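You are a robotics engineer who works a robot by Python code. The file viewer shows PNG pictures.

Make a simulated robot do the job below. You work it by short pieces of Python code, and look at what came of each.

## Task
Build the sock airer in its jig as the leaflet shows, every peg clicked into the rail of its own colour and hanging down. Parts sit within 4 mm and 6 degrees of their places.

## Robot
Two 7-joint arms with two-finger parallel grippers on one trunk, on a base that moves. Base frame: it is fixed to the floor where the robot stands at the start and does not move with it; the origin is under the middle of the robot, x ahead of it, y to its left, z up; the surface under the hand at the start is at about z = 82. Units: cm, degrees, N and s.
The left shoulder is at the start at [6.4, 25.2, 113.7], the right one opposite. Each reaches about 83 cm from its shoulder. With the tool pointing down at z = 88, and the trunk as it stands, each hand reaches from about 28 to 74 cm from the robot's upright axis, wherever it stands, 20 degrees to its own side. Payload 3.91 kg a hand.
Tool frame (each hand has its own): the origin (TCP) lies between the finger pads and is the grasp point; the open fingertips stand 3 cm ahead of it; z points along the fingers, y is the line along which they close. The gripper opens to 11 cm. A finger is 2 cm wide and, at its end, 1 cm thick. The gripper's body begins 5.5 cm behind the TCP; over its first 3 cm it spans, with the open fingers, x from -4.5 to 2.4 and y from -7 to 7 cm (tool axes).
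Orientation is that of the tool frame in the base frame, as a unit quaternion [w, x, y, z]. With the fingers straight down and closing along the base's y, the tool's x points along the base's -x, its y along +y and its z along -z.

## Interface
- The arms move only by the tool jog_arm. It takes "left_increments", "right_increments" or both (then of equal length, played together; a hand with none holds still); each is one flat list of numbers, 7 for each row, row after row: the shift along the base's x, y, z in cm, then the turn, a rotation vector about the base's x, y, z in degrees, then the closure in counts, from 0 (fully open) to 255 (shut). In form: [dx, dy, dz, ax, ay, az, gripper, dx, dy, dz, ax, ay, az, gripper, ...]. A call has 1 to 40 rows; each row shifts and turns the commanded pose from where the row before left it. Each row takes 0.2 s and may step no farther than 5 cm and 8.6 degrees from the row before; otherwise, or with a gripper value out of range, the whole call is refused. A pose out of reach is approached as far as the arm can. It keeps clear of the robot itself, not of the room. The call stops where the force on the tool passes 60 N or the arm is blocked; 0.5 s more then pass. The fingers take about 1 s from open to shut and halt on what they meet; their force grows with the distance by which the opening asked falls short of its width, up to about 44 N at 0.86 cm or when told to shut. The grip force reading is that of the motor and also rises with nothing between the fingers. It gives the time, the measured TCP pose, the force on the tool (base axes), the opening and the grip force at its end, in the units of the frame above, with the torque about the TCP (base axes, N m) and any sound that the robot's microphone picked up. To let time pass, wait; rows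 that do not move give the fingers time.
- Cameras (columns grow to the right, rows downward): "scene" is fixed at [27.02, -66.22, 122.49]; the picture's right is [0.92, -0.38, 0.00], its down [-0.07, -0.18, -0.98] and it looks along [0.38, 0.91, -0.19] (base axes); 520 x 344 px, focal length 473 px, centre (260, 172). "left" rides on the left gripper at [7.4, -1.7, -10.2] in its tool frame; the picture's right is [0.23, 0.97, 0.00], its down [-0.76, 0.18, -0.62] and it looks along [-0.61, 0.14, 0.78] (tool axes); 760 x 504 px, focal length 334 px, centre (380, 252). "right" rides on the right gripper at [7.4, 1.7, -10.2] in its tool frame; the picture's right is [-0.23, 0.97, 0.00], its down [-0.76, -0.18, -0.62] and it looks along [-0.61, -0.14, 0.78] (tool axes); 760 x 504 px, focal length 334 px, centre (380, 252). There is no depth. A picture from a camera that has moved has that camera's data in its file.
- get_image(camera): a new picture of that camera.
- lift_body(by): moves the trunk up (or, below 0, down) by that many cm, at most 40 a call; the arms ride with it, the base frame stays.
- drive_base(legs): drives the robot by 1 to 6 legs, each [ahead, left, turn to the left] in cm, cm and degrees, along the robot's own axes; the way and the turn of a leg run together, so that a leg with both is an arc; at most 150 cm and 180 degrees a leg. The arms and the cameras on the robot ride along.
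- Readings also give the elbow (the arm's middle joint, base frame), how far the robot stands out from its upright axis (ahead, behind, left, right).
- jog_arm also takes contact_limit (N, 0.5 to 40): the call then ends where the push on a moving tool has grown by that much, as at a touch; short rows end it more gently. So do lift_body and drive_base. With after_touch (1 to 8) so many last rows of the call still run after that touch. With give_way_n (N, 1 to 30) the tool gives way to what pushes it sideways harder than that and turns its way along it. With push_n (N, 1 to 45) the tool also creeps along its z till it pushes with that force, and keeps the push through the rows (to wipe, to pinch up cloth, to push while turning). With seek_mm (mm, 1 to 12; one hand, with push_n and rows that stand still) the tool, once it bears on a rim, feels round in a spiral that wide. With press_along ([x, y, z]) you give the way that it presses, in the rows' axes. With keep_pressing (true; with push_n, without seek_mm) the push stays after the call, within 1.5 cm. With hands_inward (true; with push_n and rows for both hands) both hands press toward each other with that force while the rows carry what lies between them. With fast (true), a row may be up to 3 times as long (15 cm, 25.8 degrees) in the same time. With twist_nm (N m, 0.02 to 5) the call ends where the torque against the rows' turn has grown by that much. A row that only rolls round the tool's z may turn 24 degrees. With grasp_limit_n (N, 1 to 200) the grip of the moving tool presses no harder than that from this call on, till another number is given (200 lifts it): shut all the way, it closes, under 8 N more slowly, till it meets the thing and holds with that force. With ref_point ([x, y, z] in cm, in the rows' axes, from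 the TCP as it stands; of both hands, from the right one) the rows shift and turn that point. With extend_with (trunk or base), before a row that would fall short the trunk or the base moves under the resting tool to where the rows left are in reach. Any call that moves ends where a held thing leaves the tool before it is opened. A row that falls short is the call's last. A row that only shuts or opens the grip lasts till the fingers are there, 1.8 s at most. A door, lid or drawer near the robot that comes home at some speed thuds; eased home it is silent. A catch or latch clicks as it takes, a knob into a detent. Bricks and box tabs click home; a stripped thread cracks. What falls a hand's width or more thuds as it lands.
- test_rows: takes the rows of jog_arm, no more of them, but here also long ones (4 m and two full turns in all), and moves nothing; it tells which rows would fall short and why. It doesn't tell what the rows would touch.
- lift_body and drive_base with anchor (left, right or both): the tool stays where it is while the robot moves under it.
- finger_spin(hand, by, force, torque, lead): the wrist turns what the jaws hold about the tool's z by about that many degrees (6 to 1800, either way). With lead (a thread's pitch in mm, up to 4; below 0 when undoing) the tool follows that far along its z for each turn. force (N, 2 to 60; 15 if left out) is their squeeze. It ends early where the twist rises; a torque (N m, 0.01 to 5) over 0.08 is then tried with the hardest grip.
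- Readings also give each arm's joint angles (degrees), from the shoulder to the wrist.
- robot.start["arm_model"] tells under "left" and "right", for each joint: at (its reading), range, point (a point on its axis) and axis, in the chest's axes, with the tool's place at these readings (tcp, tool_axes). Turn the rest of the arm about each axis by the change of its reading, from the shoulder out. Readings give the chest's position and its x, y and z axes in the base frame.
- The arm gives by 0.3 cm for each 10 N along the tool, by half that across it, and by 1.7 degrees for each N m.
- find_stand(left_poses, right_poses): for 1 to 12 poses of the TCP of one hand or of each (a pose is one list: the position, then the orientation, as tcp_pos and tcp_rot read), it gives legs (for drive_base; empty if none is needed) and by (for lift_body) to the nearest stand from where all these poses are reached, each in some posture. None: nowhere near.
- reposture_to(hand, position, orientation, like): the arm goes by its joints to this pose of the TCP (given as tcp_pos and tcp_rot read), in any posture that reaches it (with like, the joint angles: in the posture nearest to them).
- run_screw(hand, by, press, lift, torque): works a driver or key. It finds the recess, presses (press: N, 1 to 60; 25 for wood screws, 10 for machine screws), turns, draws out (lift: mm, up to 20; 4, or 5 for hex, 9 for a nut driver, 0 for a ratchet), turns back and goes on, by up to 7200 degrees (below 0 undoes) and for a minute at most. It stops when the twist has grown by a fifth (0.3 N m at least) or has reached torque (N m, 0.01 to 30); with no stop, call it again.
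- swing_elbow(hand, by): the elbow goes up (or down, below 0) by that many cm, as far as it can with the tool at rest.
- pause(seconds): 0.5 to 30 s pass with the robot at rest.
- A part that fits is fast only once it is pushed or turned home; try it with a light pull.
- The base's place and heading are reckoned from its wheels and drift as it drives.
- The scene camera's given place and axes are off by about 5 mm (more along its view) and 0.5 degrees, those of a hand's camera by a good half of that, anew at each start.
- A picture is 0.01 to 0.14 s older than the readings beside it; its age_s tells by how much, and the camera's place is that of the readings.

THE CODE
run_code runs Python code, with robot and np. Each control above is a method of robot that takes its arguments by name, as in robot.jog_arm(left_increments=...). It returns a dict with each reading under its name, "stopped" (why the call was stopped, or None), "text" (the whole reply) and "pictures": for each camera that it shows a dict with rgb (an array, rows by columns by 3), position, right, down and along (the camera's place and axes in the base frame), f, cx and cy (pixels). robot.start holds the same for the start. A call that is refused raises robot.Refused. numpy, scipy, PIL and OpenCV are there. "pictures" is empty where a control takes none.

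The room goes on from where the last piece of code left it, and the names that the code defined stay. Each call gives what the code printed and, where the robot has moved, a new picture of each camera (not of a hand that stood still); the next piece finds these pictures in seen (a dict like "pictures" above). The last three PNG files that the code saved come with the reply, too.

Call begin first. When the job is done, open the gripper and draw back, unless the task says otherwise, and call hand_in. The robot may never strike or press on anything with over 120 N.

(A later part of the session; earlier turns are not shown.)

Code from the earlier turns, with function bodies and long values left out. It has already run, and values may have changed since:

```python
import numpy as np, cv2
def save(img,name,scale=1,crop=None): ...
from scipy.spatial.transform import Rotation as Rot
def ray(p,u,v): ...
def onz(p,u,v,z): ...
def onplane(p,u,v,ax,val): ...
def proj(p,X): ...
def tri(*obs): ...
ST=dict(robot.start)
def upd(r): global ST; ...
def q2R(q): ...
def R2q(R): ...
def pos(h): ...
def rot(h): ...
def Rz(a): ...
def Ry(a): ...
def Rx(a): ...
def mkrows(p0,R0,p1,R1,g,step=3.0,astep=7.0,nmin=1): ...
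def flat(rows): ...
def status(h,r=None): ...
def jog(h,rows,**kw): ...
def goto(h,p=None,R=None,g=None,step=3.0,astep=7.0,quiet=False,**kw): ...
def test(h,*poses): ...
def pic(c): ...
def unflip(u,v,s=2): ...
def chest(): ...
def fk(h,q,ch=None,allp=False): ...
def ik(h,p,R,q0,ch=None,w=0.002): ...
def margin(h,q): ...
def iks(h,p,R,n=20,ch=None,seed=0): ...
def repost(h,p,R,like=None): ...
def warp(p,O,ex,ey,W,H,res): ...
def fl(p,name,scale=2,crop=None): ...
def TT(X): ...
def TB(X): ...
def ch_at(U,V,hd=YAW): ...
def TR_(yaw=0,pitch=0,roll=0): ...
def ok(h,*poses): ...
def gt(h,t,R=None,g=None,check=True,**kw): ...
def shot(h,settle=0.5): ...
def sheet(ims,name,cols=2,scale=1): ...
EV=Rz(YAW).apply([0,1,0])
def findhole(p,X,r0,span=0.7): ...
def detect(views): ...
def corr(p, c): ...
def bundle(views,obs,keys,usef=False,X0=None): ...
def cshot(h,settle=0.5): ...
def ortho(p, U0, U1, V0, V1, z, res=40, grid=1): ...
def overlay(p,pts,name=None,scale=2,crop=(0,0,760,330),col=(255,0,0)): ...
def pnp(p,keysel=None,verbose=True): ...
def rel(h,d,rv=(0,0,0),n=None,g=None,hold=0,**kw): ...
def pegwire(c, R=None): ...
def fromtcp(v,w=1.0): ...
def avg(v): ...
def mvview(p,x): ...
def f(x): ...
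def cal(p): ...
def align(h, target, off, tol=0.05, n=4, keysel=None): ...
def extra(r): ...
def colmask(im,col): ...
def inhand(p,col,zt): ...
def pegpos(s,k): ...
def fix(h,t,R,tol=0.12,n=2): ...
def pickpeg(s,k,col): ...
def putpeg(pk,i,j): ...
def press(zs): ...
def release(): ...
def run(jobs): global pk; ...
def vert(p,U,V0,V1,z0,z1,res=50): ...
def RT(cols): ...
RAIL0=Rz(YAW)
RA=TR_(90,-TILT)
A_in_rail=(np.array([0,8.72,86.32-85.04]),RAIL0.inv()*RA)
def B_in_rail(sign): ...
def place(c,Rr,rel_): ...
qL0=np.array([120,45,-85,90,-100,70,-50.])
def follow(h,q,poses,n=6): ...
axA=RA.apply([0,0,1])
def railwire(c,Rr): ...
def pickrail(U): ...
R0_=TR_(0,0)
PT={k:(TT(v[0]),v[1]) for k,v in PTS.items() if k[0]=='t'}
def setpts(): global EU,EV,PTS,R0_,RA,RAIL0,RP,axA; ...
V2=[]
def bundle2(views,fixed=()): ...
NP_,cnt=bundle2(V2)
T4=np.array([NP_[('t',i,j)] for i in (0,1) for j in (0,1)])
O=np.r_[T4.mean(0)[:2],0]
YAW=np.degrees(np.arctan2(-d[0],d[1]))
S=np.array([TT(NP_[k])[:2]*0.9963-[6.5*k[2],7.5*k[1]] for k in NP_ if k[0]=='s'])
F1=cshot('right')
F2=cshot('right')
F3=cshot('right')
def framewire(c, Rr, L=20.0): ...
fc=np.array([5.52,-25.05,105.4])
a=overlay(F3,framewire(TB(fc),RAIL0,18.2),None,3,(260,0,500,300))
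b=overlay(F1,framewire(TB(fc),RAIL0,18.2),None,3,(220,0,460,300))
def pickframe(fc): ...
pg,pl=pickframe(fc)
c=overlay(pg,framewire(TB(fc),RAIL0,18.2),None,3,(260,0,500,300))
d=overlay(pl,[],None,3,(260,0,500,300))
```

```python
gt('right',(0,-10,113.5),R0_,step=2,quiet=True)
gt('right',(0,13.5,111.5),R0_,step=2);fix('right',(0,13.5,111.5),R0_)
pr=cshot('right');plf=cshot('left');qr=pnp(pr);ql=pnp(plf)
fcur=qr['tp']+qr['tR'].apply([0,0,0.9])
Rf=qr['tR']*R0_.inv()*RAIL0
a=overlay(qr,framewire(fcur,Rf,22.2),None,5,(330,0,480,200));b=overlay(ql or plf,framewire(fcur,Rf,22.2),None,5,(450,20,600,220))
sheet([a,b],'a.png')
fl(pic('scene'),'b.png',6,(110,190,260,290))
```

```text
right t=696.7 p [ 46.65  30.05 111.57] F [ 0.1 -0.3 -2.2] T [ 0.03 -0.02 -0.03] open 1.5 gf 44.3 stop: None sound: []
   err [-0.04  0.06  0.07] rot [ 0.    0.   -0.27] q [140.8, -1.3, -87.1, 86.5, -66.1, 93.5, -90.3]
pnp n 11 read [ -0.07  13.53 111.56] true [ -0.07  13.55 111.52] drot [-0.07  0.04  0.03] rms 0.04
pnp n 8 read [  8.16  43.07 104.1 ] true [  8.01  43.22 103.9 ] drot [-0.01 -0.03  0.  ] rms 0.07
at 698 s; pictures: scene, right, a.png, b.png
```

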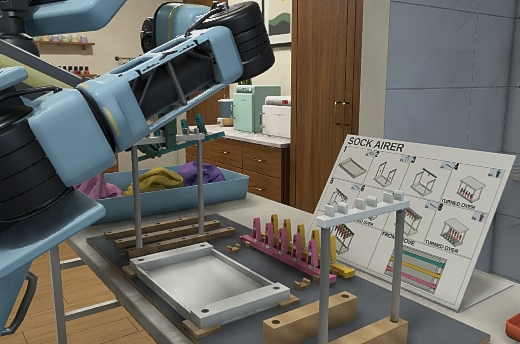

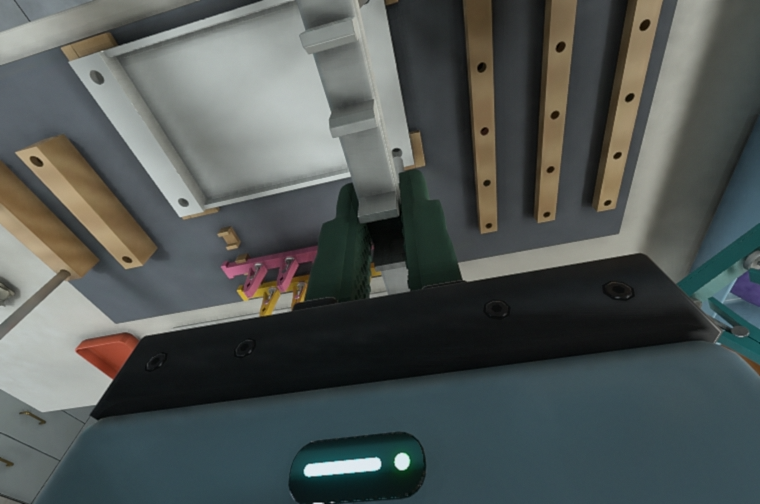

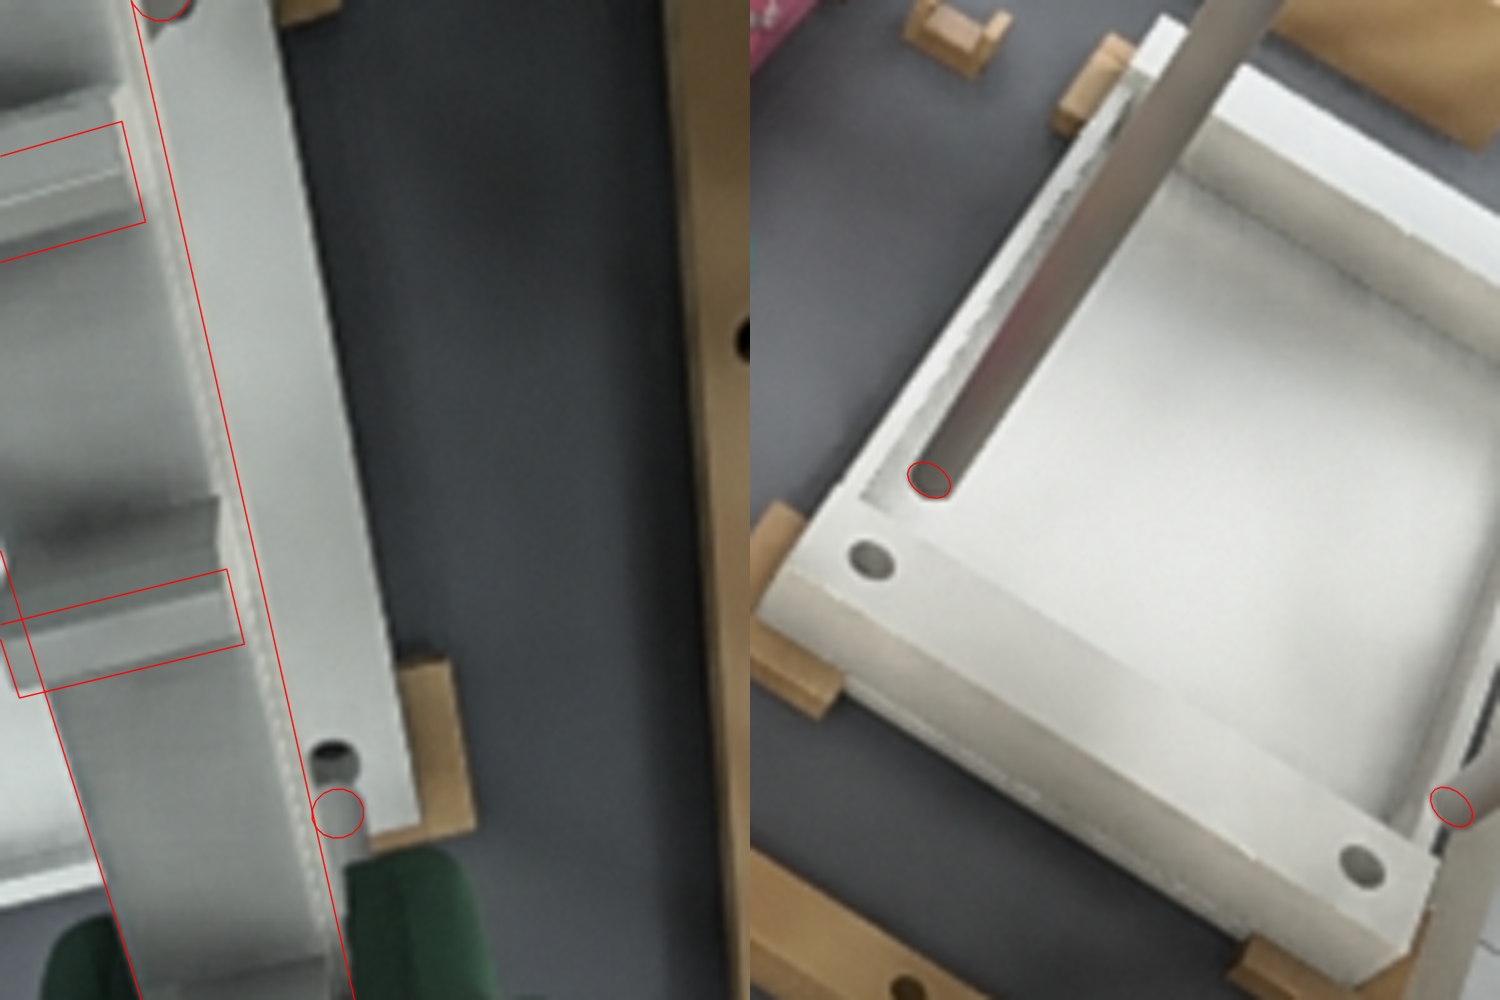

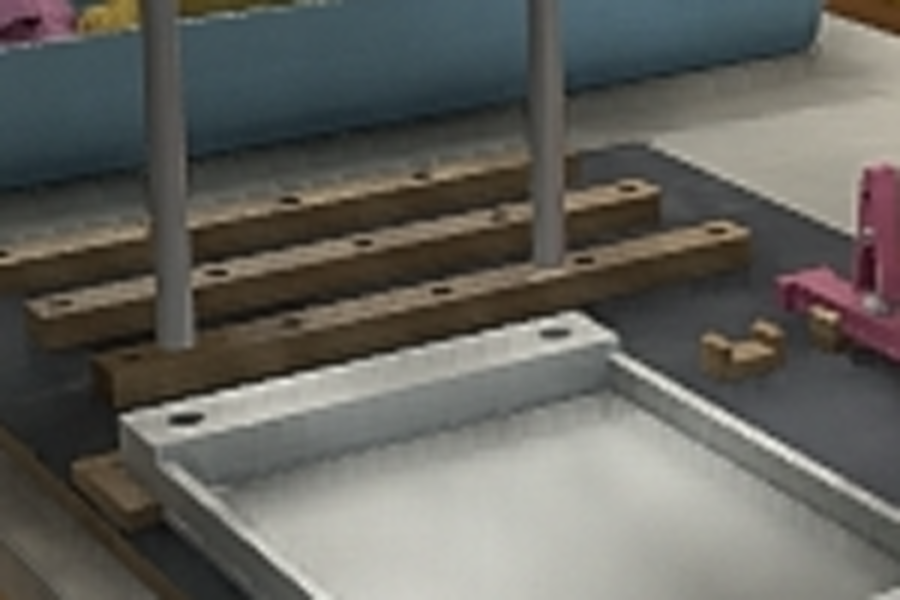

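```python
r=rel('right',(0.08,-0.03,-2.1),n=5,contact_limit=3);print(r['stopped'])
def lookframe(V,L=22.3):
    pr=cshot('right');plf=cshot('left',0);qr=pnp(pr) or pr;ql=pnp(plf) or plf
    fcur=qr['tp']+qr['tR'].apply([0,0,0.9]);Rf=qr['tR']*R0_.inv()*RAIL0
    print('tips',TT(fcur+Rf.apply([[-7.2,0,-L],[7.2,0,-L]])))
    ims=[]
    for q in (ql,qr):
        for u in (-7.2,7.2):
            im=ortho(q,u-2,u+2,V-2,V+2,85.62,90,grid=0)
            cv2.circle(im,(180,180),int(0.61*90),(0,255,0),1,cv2.LINE_AA)
            th=np.linspace(0,2*np.pi,33);W=fcur+Rf.apply(np.c_[u+.57*np.cos(th),.57*np.sin(th),-L+0*th])
            for W_ in (W,fcur+Rf.apply([[u,0,-L],[u,0,-L+4]])):
                uv=proj(q,W_);G=np.array([TT(onz(q,a,b,85.62)) for a,b in uv]);px=np.c_[(V+2-G[:,1])*90,(u+2-G[:,0])*90]
                cv2.polylines(im,[np.round(px*16).astype(np.int32)],False,(255,0,0),1,cv2.LINE_AA,4)
            ims.append(im)
    sheet(ims,'a.png',cols=4);return qr
qr=lookframe(13.5)
fl(pic('scene'),'b.png',8,(120,220,220,275))
```

```text
None
pnp n 11 read [  0.07  13.54 109.38] true [  0.04  13.58 109.42] drot [-0.09  0.06 -0.01] rms 0.03
pnp n 6 read [  8.16  43.07 104.1 ] true [  8.01  43.22 103.9 ] drot [-0.01 -0.03 -0.  ] rms 0.06
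tips [[-7.17 13.63 86.23]
 [ 7.23 13.57 86.22]]
at 700 s; pictures: scene, right, a.png, b.png
```

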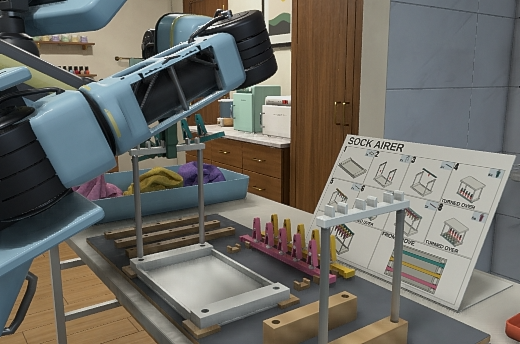

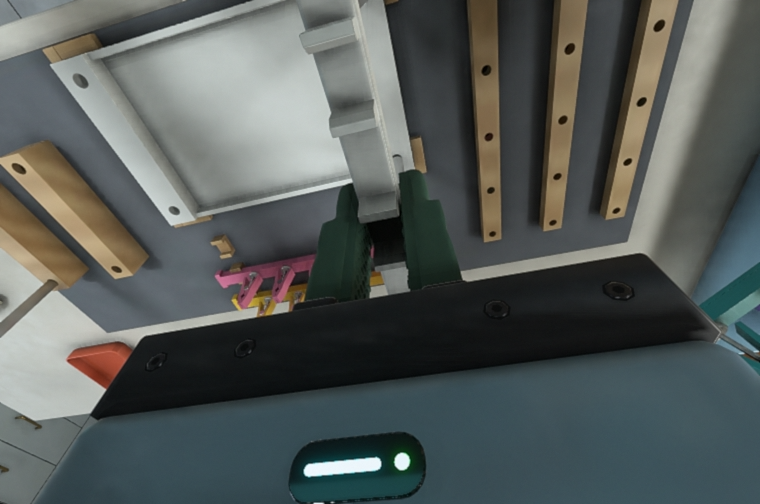

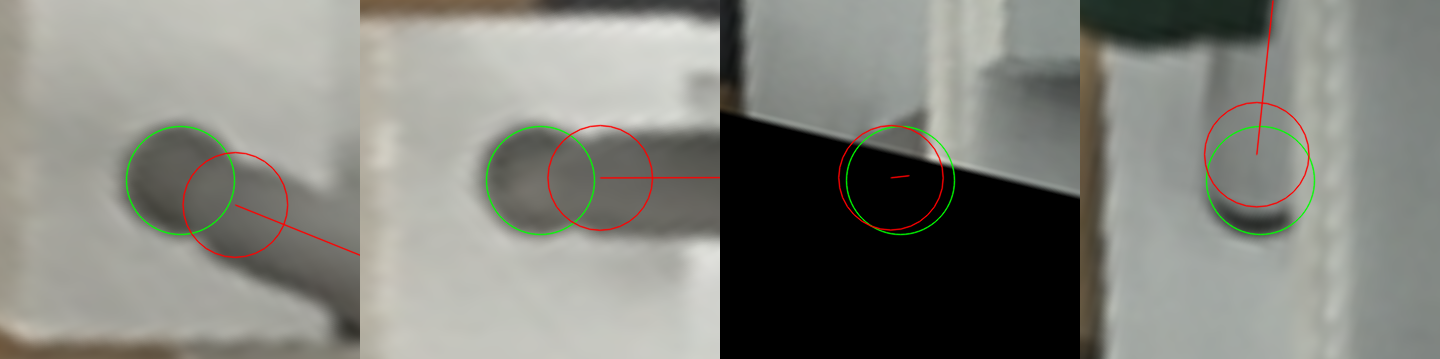

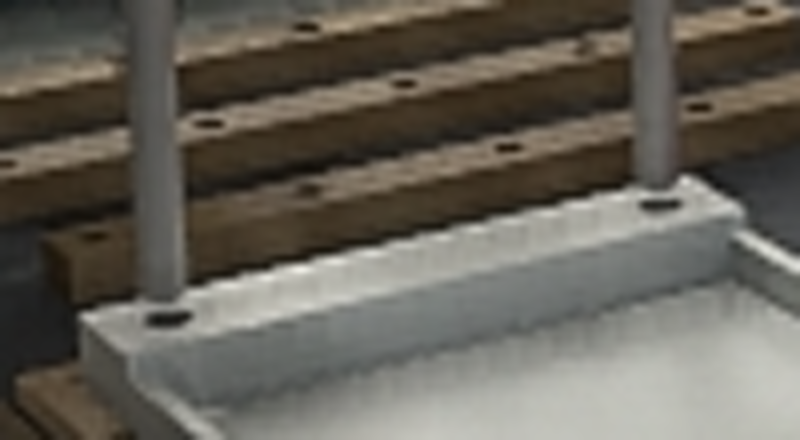

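```python
rel('right',(0.02,-0.07,-0.2),n=2)
def pressdown(h,n,fmax,step=0.2):
    snap=False
    for it in range(n):
        r=rel(h,(0,0,-step),n=2,hold=1);F=Rz(-YAW).apply(ST[h+'_wrist_force']);ex=extra(r)
        print('  ',TT(pos(h)),F,Rz(-YAW).apply(ST[h+'_torque']),ex)
        snap|=any('heard' in l for l in ex)
        if F[2]>fmax or r['stopped']: break
    return snap
pressdown('right',8,7)
```

```text
[  0.13  13.39 109.07] [ 0.53  0.08 -1.8 ] [ 0.03  0.   -0.02] []
   [  0.11  13.4  108.88] [-0.15  0.24 -1.4 ] [ 0.05 -0.01 -0.03] []
   [  0.08  13.41 108.5 ] [ 0.01 -0.82 -0.7 ] [ 0.02 -0.01  0.01] []
   [  0.15  13.52 108.4 ] [-0.72 -0.45 -0.4 ] [-0.01  0.01  0.03] []
   [  0.07  13.55 108.24] [ 0.19 -0.05 -0.9 ] [ 0.01 -0.02 -0.01] []
   [  0.08  13.54 108.01] [ 0.24  0.56 -1.  ] [ 0.02  0.01 -0.01] []
   [  0.17  13.44 107.83] [ 0.46  0.2  -1.2 ] [-0.04  0.04 -0.02] []
   [  0.13  13.5  107.76] [-0.32  0.38 -1.6 ] [0.01 0.03 0.02] []
at 706 s; pictures: scene, right
```

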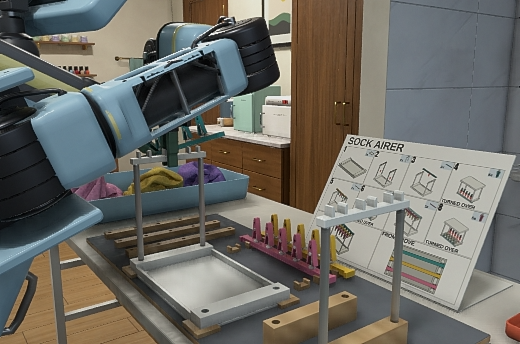

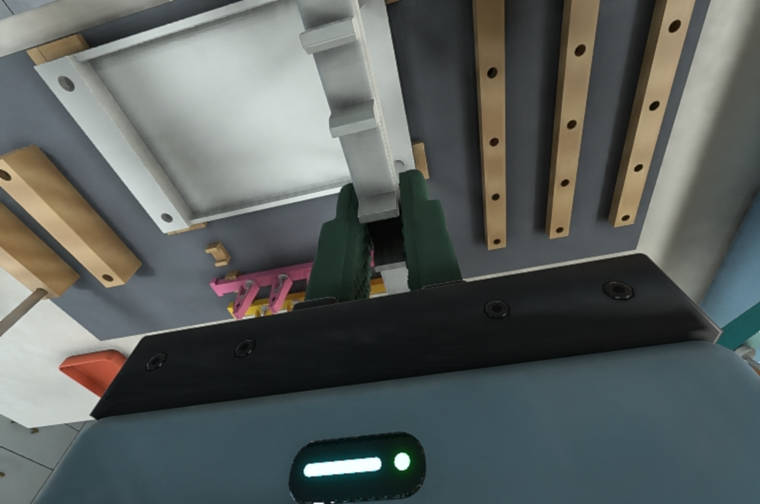

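```python
pressdown('right',14,24)
```

```text
[  0.12  13.48 107.48] [-1.35 -0.5  -1.4 ] [-0.06 -0.01  0.04] []
   [  0.2   13.56 107.27] [ 0.3  -0.48 -0.3 ] [-0.11  0.02  0.02] []
   [  0.21  13.46 106.93] [ 0.13 -0.34 -1.6 ] [-0.03  0.02  0.  ] []
   [  0.04  13.45 106.97] [0.39 1.65 2.  ] [-0.14  0.2   0.01] ['heard: snap']
   [  0.04  13.45 106.97] [-0.52  0.84  4.3 ] [-0.04  0.04 -0.01] []
   [  0.04  13.45 106.97] [0.7  0.35 9.8 ] [-0.08  0.01  0.03] []
   [  0.04  13.45 106.97] [ 0.43  0.51 13.9 ] [-0.11  0.07  0.05] []
   [  0.04  13.45 106.97] [ 1.21 -0.08 17.9 ] [-0.17  0.1   0.03] []
   [  0.04  13.45 106.97] [ 1.62  0.33 22.8 ] [-0.16  0.14  0.03] []
   [  0.03  13.44 106.96] [ 3.88  2.06 26.5 ] [-0.11  0.13  0.02] []
at 713 s; pictures: scene, right
```

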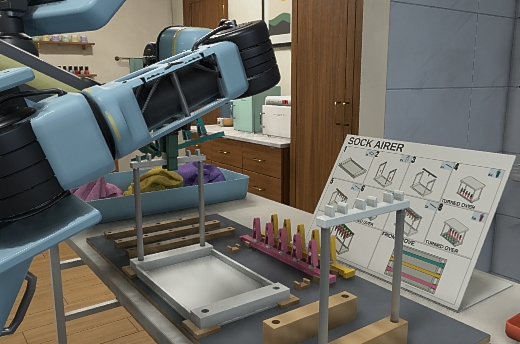

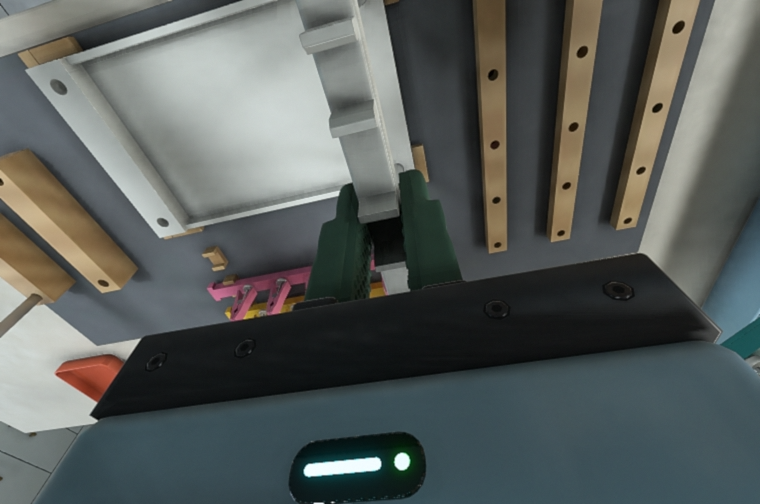

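```python
r=rel('right',(0,0,1.15),n=4,hold=2);print(TT(pos('right')),ST['right_wrist_force'],extra(r))
rel('right',(0,0,0),n=1,g=150,hold=3)
r=rel('right',(0,0,8),n=8,contact_limit=5);print(r['stopped'])
p=cshot('right');q=pnp(p)
a=overlay(q,framewire(TB([0,13.5,106.05]),RAIL0,20.43),None,3,(260,0,500,300))
# register the empty block's holes as extra marks
for i,u in enumerate((-1.7,12.7)):
    f_=findhole(q,TB([u,-25.05,87.2]),0.6);print(None if f_ is None else (TT(f_[2]),f_[1]))
gt('right',(3,-10,116),R0_,quiet=True)
gt('right',(5.45,-35.05,113.3),R0_)
F3=cshot('right');fc=np.array([5.45,-35.05,105.4])
b=overlay(F3,framewire(TB(fc),RAIL0,18.2),None,3,(260,0,500,300));sheet([a,b],'a.png')
```

```text
[  0.03  13.44 106.97] [0.7, 2.8, 1.6] []
None
pnp n 10 read [  0.17  13.49 114.89] true [  0.13  13.48 114.83] drot [-0.06  0.01 -0.08] rms 0.04
(array([ -1.73, -24.83,  87.2 ]), np.float64(0.6056653821920324))
(array([ 12.61, -24.82,  87.2 ]), np.float64(0.5978741597585076))
right t=724.5 p [ 63.1  -15.73 113.31] F [-0.2  0.5  0.3] T [-0.02  0.01 -0.01] open 4.52 gf 0.1 stop: None sound: []
   err [-0.12  0.26  0.01] rot [-0.09 -0.24  0.3 ] q [140.0, 66.5, -86.7, 101.8, -75.3, 111.9, -141.6]
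at 725 s; pictures: scene, right, a.png
```

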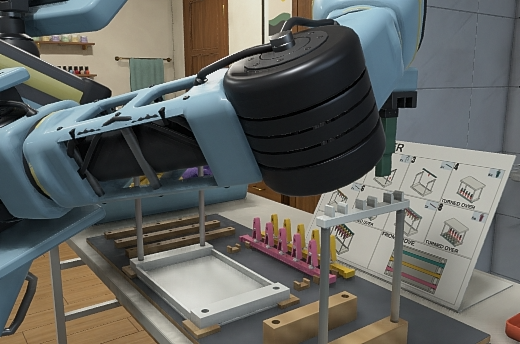

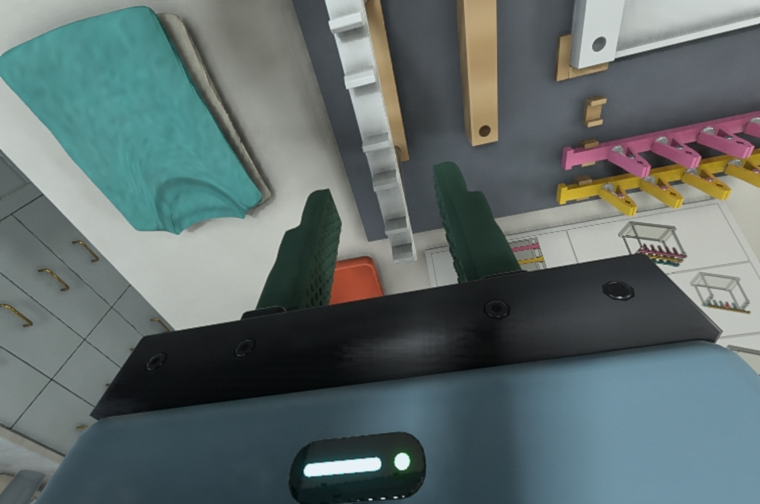

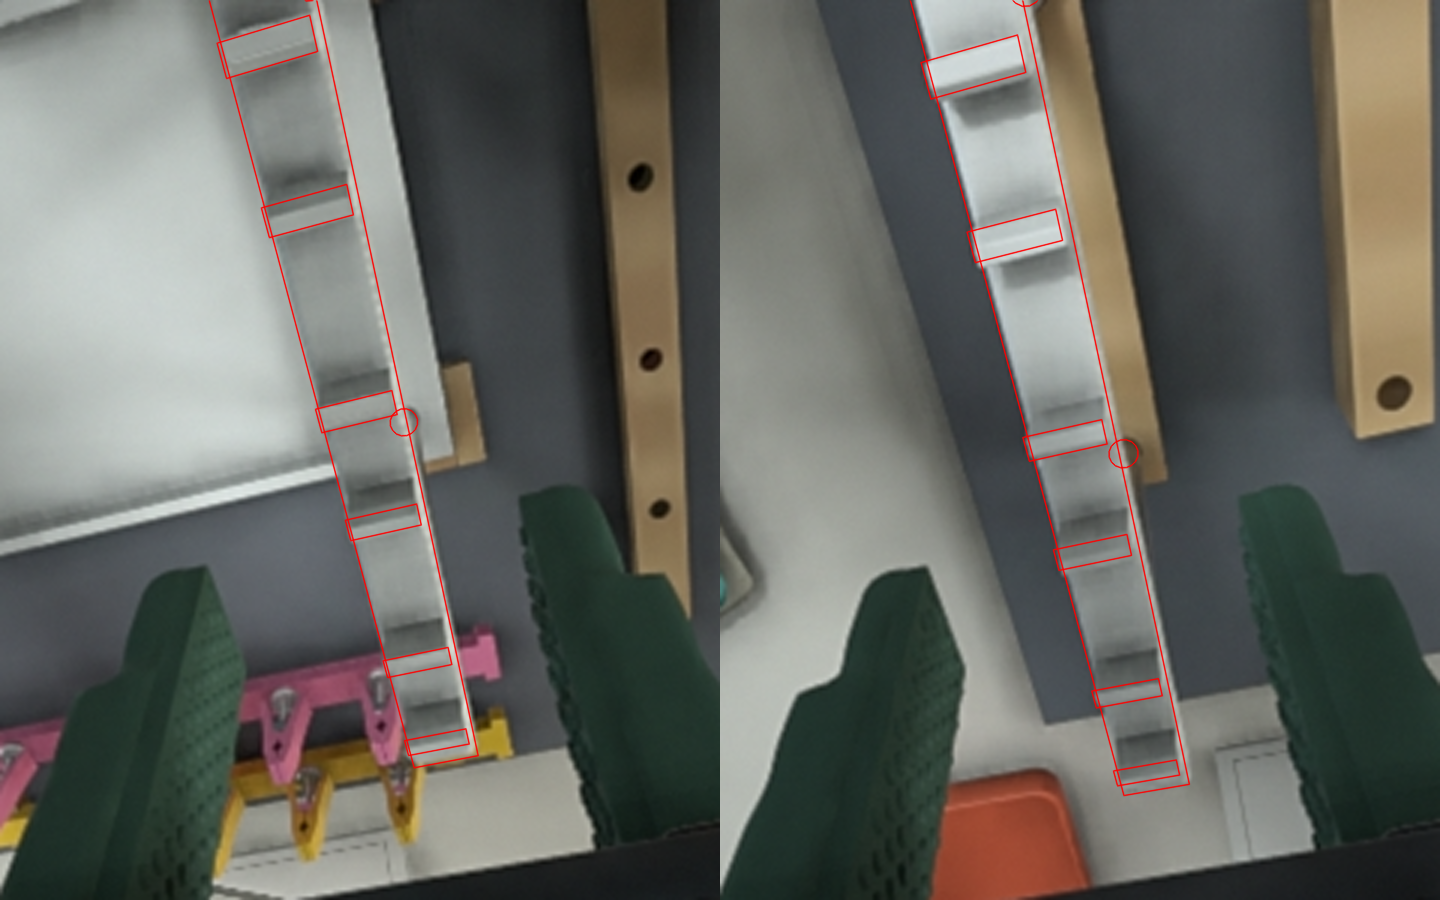

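```python
pg,pl=pickframe(fc)
rel('right',(0,0,1.2))
gt('right',(0,-13.5,113),R0_,step=2,quiet=True)
gt('right',(0,-13.5,111),R0_,step=1);fix('right',(0,-13.5,111),R0_)
r=rel('right',np.array([0,-13.5,109.45])-TT(pos('right')),n=4,contact_limit=3);print(r['stopped'])
qr=lookframe(-13.5)
fl(pic('scene'),'b.png',8,(180,270,300,330))
```

```text
right t=731.7 p [ 63.27 -16.05 106.39] F [ 0.1 -0.7  0.5] T [-0.03 -0.04  0.01] open 1.56 gf 44.2 stop: None sound: []
[  5.49 -35.12 106.39]
right t=733.5 p [ 63.17 -16.14 108.31] F [-0.2 -0.6 -0.8] T [ 0.04 -0.02 -0.03] open 1.56 gf 43.8 stop: None sound: []
right t=734.8 p [ 63.09 -16.12 110.27] F [-0.2  0.4 -0.3] T [-0.02  0.03  0.01] open 1.56 gf 44.3 stop: None sound: []
right t=735.9 p [ 63.09 -15.99 112.28] F [-0.7 -0.3 -0.5] T [-0.02  0.    0.02] open 1.56 gf 44.1 stop: None sound: []
right t=740.7 p [ 53.03   3.68 110.92] F [-0.4  0.3 -0.5] T [ 0.02 -0.02  0.02] open 1.56 gf 43.8 stop: None sound: []
   err [ 0.1  -0.04 -0.08] rot [ 0.07  0.35 -0.51] q [140.4, 45.1, -87.3, 118.5, -65.4, 98.6, -103.6]
None
pnp n 6 read [  8.13  43.08 103.98] true [  8.02  43.22 103.88] drot [-0.03 -0.01  0.05] rms 0.05
tips [[ -7.24 -13.37  86.29]
 [  7.16 -13.35  86.3 ]]
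at 744 s; pictures: scene, right, a.png, b.png
```

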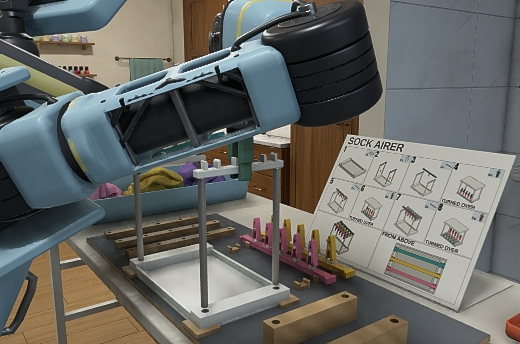

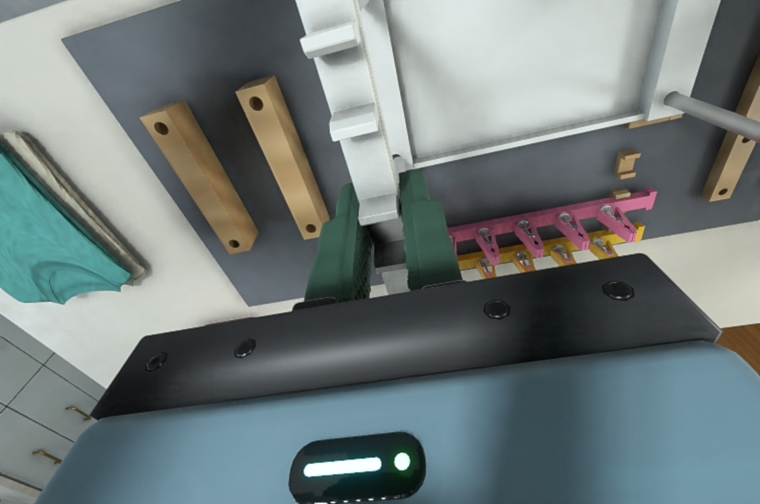

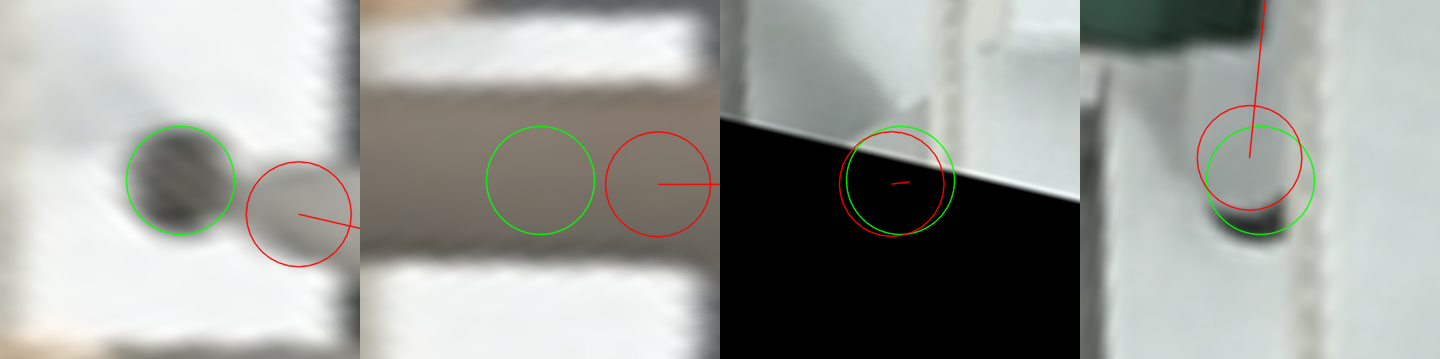

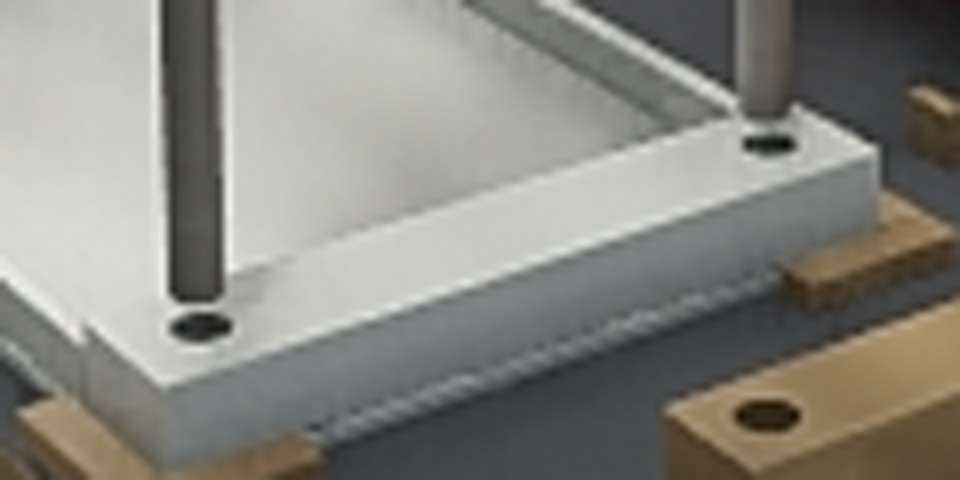

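```python
rel('right',(0.03,-0.18,-0.25),n=2)
qr=lookframe(-13.5)
s1=pressdown('right',7,6)
if ST['right_wrist_force'][2]<4: s1=pressdown('right',12,15)
```

```text
pnp n 5 read [  8.14  43.08 103.98] true [  8.02  43.22 103.89] drot [-0.01  0.    0.05] rms 0.06
tips [[ -7.13 -13.54  86.15]
 [  7.27 -13.51  86.16]]
   [  0.01 -13.7  109.07] [-0.15  0.24 -1.2 ] [-0.02  0.01 -0.03] []
   [  0.01 -13.74 108.9 ] [-0.25  0.68 -0.8 ] [ 0.02  0.04 -0.01] []
   [  0.01 -13.63 108.71] [-0.06 -0.7  -0.2 ] [-0.02  0.05 -0.01] []
   [ -0.   -13.58 108.4 ] [ 0.93 -0.43 -1.1 ] [-0.01  0.02 -0.02] []
   [  0.05 -13.63 108.31] [ 0.13 -0.34 -1.1 ] [-0.04  0.05  0.02] []
   [ -0.13 -13.65 108.09] [-0.38 -0.32 -2.  ] [ 0.01 -0.02  0.02] []
   [  0.05 -13.7  107.92] [ 0.5   0.81 -0.6 ] [-0.01  0.08  0.  ] []
   [  0.02 -13.57 107.63] [-0.17  0.14  0.  ] [-0.01  0.02  0.  ] []
   [  0.06 -13.59 107.41] [-0.69 -1.17 -1.1 ] [0.01 0.06 0.02] []
   [ -0.03 -13.54 107.31] [-0.58 -0.27  0.3 ] [0.03 0.16 0.01] []
   [  0.01 -13.55 107.11] [-0.44 -0.1  -0.8 ] [0.02 0.01 0.  ] []
   [  0.02 -13.49 106.94] [-3.29  1.71  0.9 ] [-0.1  -0.03 -0.05] ['heard: snap']
   [  0.02 -13.49 106.94] [-1.96  1.29  4.3 ] [-0.08  0.05  0.03] []
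   [  0.02 -13.5  106.94] [-0.13  2.5  12.4 ] [-0.08  0.18  0.04] []
   [  0.02 -13.49 106.94] [-1.48 -0.16 15.7 ] [-0.13  0.2   0.04] []
at 756 s; pictures: scene, right, a.png
```

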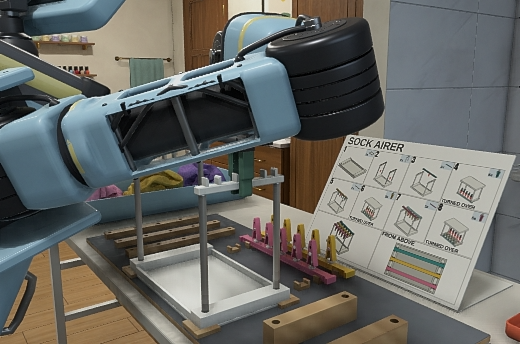

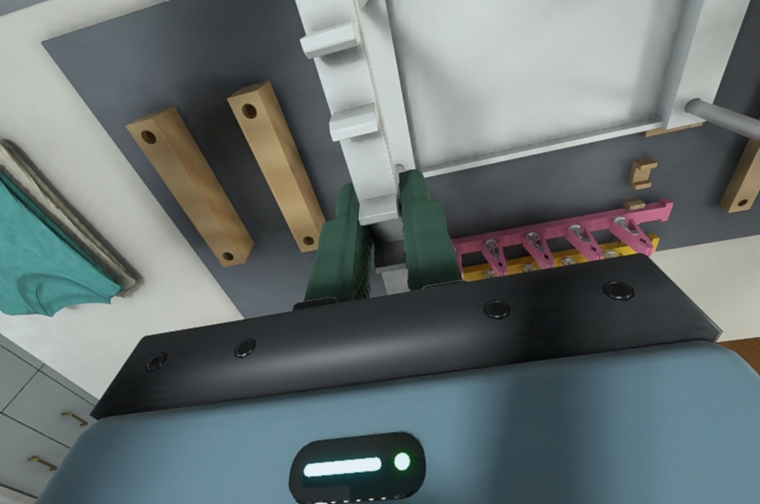

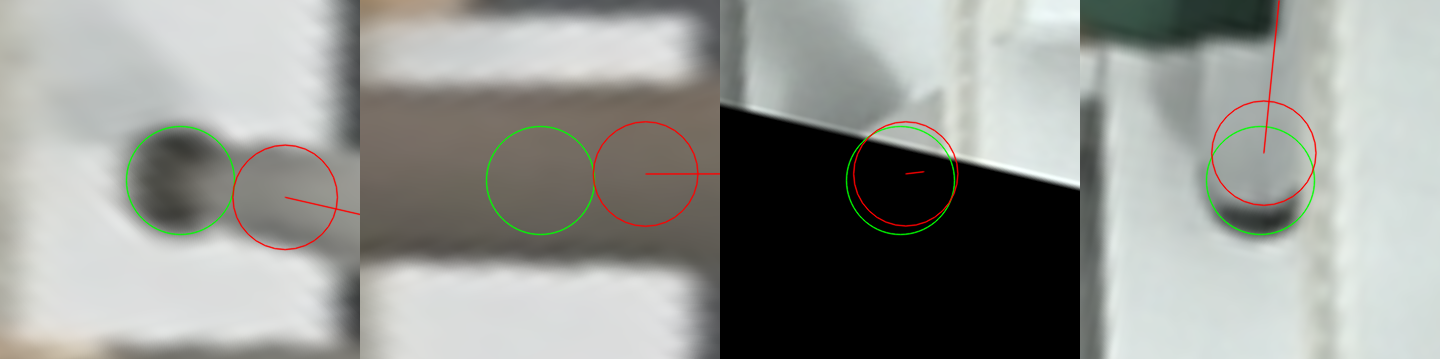

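```python
r=rel('right',(0,0,0.6),n=3,hold=2);print(TT(pos('right')),ST['right_wrist_force'],extra(r))
rel('right',(0,0,0),n=1,g=150,hold=3)
r=rel('right',(0,0,8.5),n=8,contact_limit=5);print(r['stopped'])
for i,u in enumerate((-1.73,12.65)):
    for j,v in enumerate((-25.0,-35.0)): PT[('b',i,j)]=(np.array([u,v,87.1]),0.6)
for k in [k for k in PT if k[0]=='t']: del PT[k]
setpts()
V3=[cshot('right')]
for t,R in (((-2,0,117),TR_(0,0)),((4,-2,117),TR_(-90,0)),((4,-20,116),TR_(-90,0))):
    gt('right',t,R,quiet=True);V3.append(cshot('right'))
NP_,cnt=bundle2(V3)
for k,x in NP_.items(): print(k,cnt[k],TT(x),TT(x)-PT[k][0])
sheet([overlay(v,framewire(TB([0,13.5,106.05]),RAIL0,20.43)+framewire(TB([0,-13.5,106.05]),RAIL0,20.43),None,1) for v in V3],'a.png')
```

```text
[  0.03 -13.5  106.94] [-2.1, 0.3, 2.0] []
None
n 8 rms 0.01677160273497488
('b', 0, 0) 3 [ -1.79 -24.92  87.17] [-0.06  0.08  0.07]
('b', 0, 1) 3 [ -1.78 -34.84  87.26] [-0.05  0.16  0.16]
('b', 1, 1) 2 [ 12.56 -34.88  87.21] [-0.09  0.12  0.11]
at 770 s; pictures: scene, right, a.png
```

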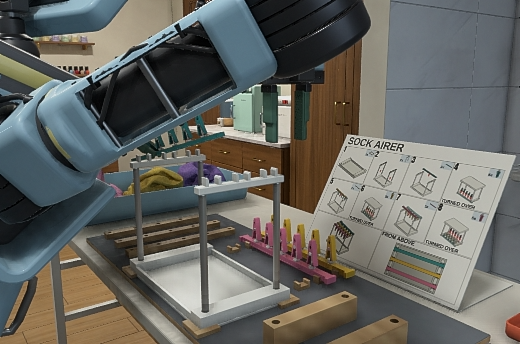

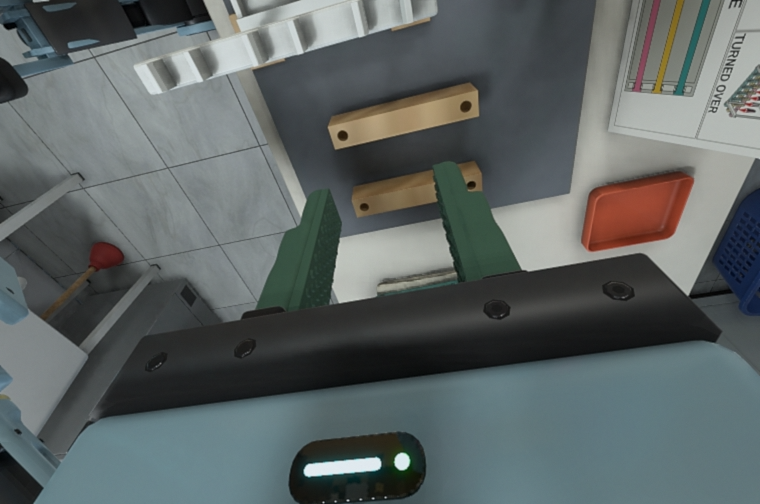

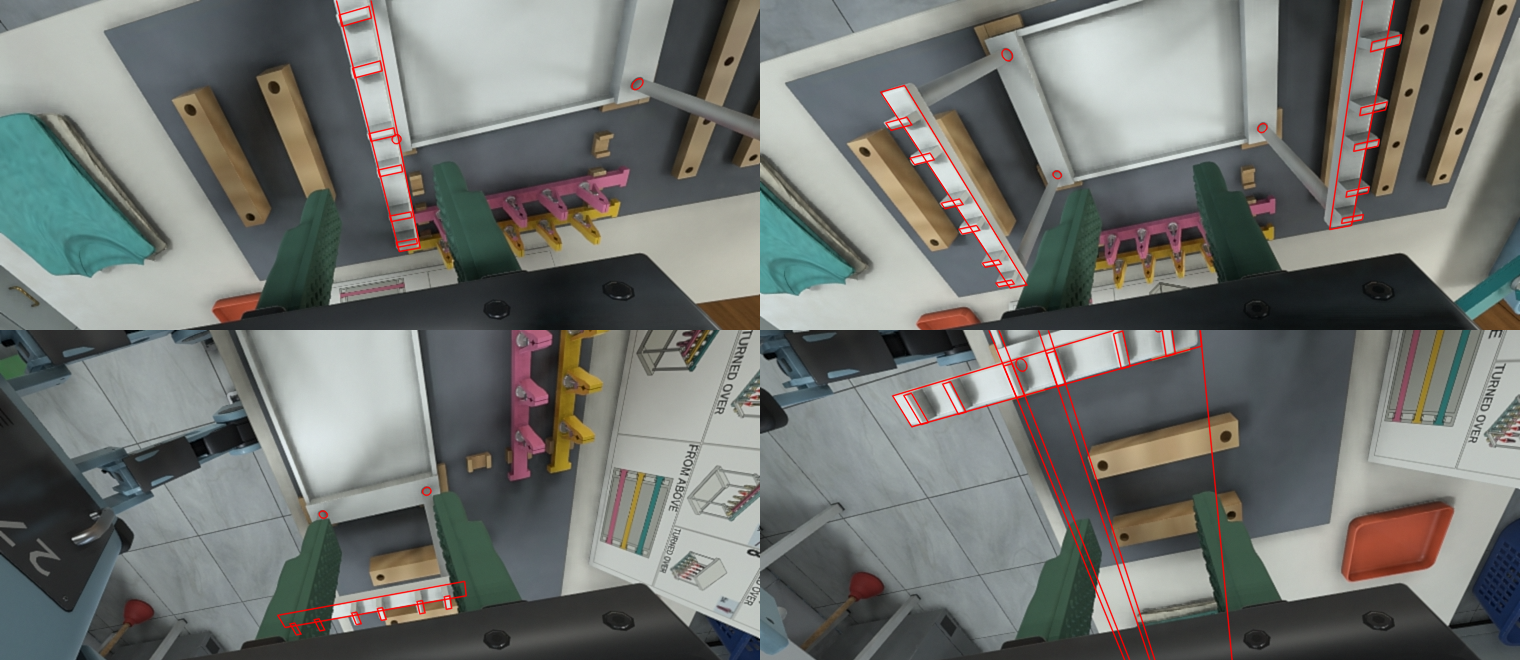

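```python
for k,x in NP_.items(): PT[k]=(TT(x),0.6)
PT[('b',1,0)]=(np.array([12.57,-24.9,87.2]),0.6);setpts()
RH=Rz(YAW)*Rot.from_matrix(np.array([[-1,0,0],[0,0,1],[0,1,0.]]).T)
RBh=TR_(-90,-90)
for c in ((8,-24,110),(5,-24,108)):
    pB,_=place(TB(c),RH,B_in_rail(1))
    print(c,ok('right',(TB((c[0],-30,117)),TR_(-90,-30)),(pB-9*EV,RBh),(pB,RBh)))
Rmid=Rot.from_rotvec(-axA*np.pi/2)*RA
# right hand is still in the way of a left test, so use the model for the left
for Vr in (4,-4,-10):
    c0_,C0_=chest();ch=(c0_+EV*(Vr-4),C0_)
    pA,RAh=place(TB((8,-24,110)),RH,A_in_rail)
    q,e=ik('left',pA,RAh,np.array([140,10,-86,80,-53,58,150.]),ch);print(Vr,q.round(),e)
    pB,_=place(TB((8,-24,110)),RH,B_in_rail(1))
    q,e=ik('right',pB-9*EV,RBh,np.array([90,60,-55,107,-21,50,-78.]),ch);print('   ',q.round(),e)
    q,e=ik('right',TB((5.5,0,110)),TR_(-90,0),np.array([137,0,-92,77,-69,92,-9.]),ch);print('   ',q.round(),e)
    q,e=ik('left',*place(TB([24.52,0,85.04]),RAIL0,A_in_rail),qL0,ch);print('   yellow',q.round(),e,TT(fk('left',q,ch,allp=True)[2][3]))
```

```text
(8, -24, 110) True
(5, -24, 108) True
4 [140. -15. -89.  55. -53.  57. 157.] 0.0007484900316817801
    [ 83.  74. -53.  79.  -9.  88. -87.] 0.0006829056518023884
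    [139.  20. -91.  98. -68.  94. -11.] 0.00036464815718317
   yellow [ 95.  16. -70.  52. -74.  66. -68.] 0.0015415797289903995 [ -2.81  36.22 102.52]
-4 [141.   1. -90.  74. -53.  54. 160.] 0.00015598216916493427
    [ 83.  73. -54.  93. -10.  74. -86.] 0.00039241258934371274
    [139.   7. -91.  86. -68.  93. -10.] 0.00016607347854649717
   yellow [ 94.  25. -69.  54. -70.  70. -73.] 0.001423157889250366 [ -4.22  33.01 102.69]
-10 [140.  11. -90.  84. -53.  54. 160.] 0.0002202529106191307
    [ 83.  70. -54. 100. -13.  64. -84.] 0.0002542622303352614
    [139.  -4. -91.  75. -68.  93. -10.] 8.285793123263335e-05
   yellow [ 94.  30. -68.  52. -68.  74. -79.] 0.00152839742892022 [ -5.26  29.59 103.03]
at 770 s; pictures: scene
```

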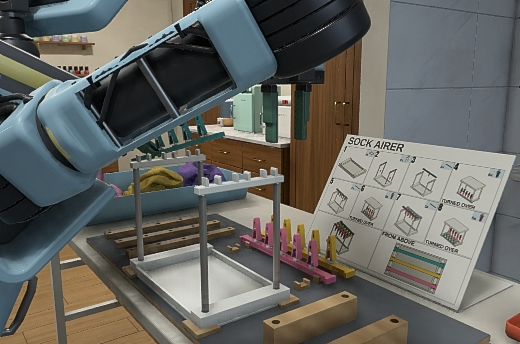

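```python
q0=pnp(cshot('left'))
r=upd(robot.drive_base(legs=[[0,-7,0]],anchor='left'));print(r['stopped'],r['robot x, y, heading'],extra(r),TT(pos('left')),TT(pos('right')))
q1=pnp(cshot('left'))
HC=np.array([8,-24,110.])
pB,_=place(TB(HC),RH,B_in_rail(1))
gt('right',(8,-34,116),TR_(-90,-30),g=150,quiet=True)
gt('right',TT(pB-14*EV),RBh)
print('elbow',TT(ST['right_elbow']))
pA,RAh=place(TB(HC),RH,A_in_rail)
print(ok('left',(TB((12,38,118)),RA),(pA+[0,0,2],RA),(pA+[0,0,2],Rmid),(pA,RAh)))
```

```text
pnp n 6 read [  8.19  43.06 104.01] true [  8.07  43.28 103.87] drot [-0.13  0.06  0.01] rms 0.06
None [11.5, 4.68, 13.7] [] [  8.26  43.08 104.06] [  4.1  -26.89 116.01]
pnp n 6 read [  8.22  43.08 104.04] true [  8.07  43.32 103.88] drot [-0.1   0.08  0.02] rms 0.07
right t=777.1 p [ 66.86 -20.48 110.01] F [ 0.  -0.1  0.2] T [0.08 0.01 0.02] open 4.51 gf 0.0 stop: None sound: []
   err [-0.07  0.12  0.01] rot [ 0.06 -0.05 -0.22] q [115.8, 77.2, -94.9, 83.3, 1.2, 83.4, -96.0]
elbow [-22.76 -59.7  113.14]
True
at 777 s; pictures: scene, right
```

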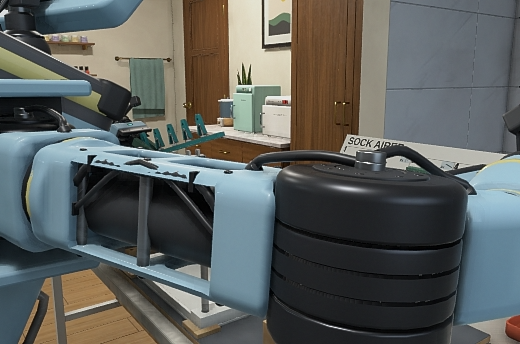

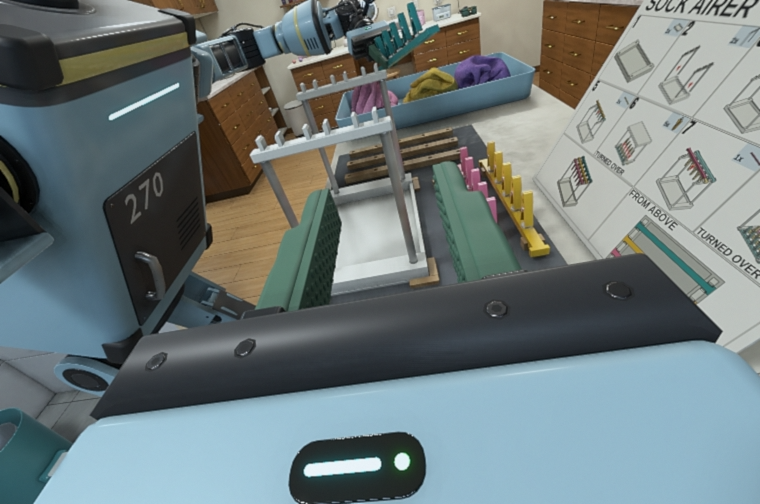

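```python
def railpose_from(h,inrail,p=None,R=None):
    p=pos(h) if p is None else p;R=rot(h) if R is None else R
    Rr=R*inrail[1].inv();return p-Rr.apply(inrail[0]),Rr
def fullwire(c,Rr):
    L=railwire(c,Rr);M=Rr.as_matrix()
    for j in range(5): L+=pegwire(c+Rr.apply([0,-9.6+4.8*j,5.85]),M)
    return L
def to_handover():
    t=TT(pos('left'))
    gt('left',(t[0],t[1],118),rot('left'),step=2,quiet=True)
    gt('left',(10,min(t[1],30),122),RA,step=2,astep=4,quiet=True);print('elbow',TT(ST['left_elbow']))
    gt('left',(8,-8,124),RA,step=2.5,quiet=True);print('elbow',TT(ST['left_elbow']))
    gt('left',(8,-8,124),Rmid,astep=5,quiet=True)
    gt('left',TT(pA)+[0,0,2],Rmid,step=2,quiet=True);print('elbow',TT(ST['left_elbow']))
    gt('left',TT(pA)+[0,0,2],RAh,astep=5,quiet=True)
    gt('left',TT(pA),RAh,step=1);fix('left',TT(pA),RAh);print('elbow',TT(ST['left_elbow']))
to_handover()
p=cshot('right');pl2=cshot('left')
c,Rr=railpose_from('left',A_in_rail,pl2['tp'],pl2['tR']);print(TT(c),(Rr*RH.inv()).as_rotvec(degrees=True))
overlay(p,fullwire(c,Rr),'a.png',3,(230,0,530,300))
```

```text
elbow [-12.91  48.66 115.56]
elbow [ -1.58  29.38 119.86]
elbow [ -1.7   18.1  123.24]
left t=796.3 p [ 62.88  -3.35 118.68] F [ 0.4 -0.2 -0.5] T [0.   0.   0.03] open 1.53 gf 43.8 stop: None sound: []
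   err [ 0.03  0.05 -0.04] rot [-0.14  0.1  -0.14] q [134.7, -1.1, -83.2, 71.9, -61.7, 58.0, 162.9]
elbow [ -2.2   18.93 125.41]
[  7.98 -24.01 109.93] [-0.06  0.04 -0.11]
at 797 s; pictures: scene, right, left, a.png
```

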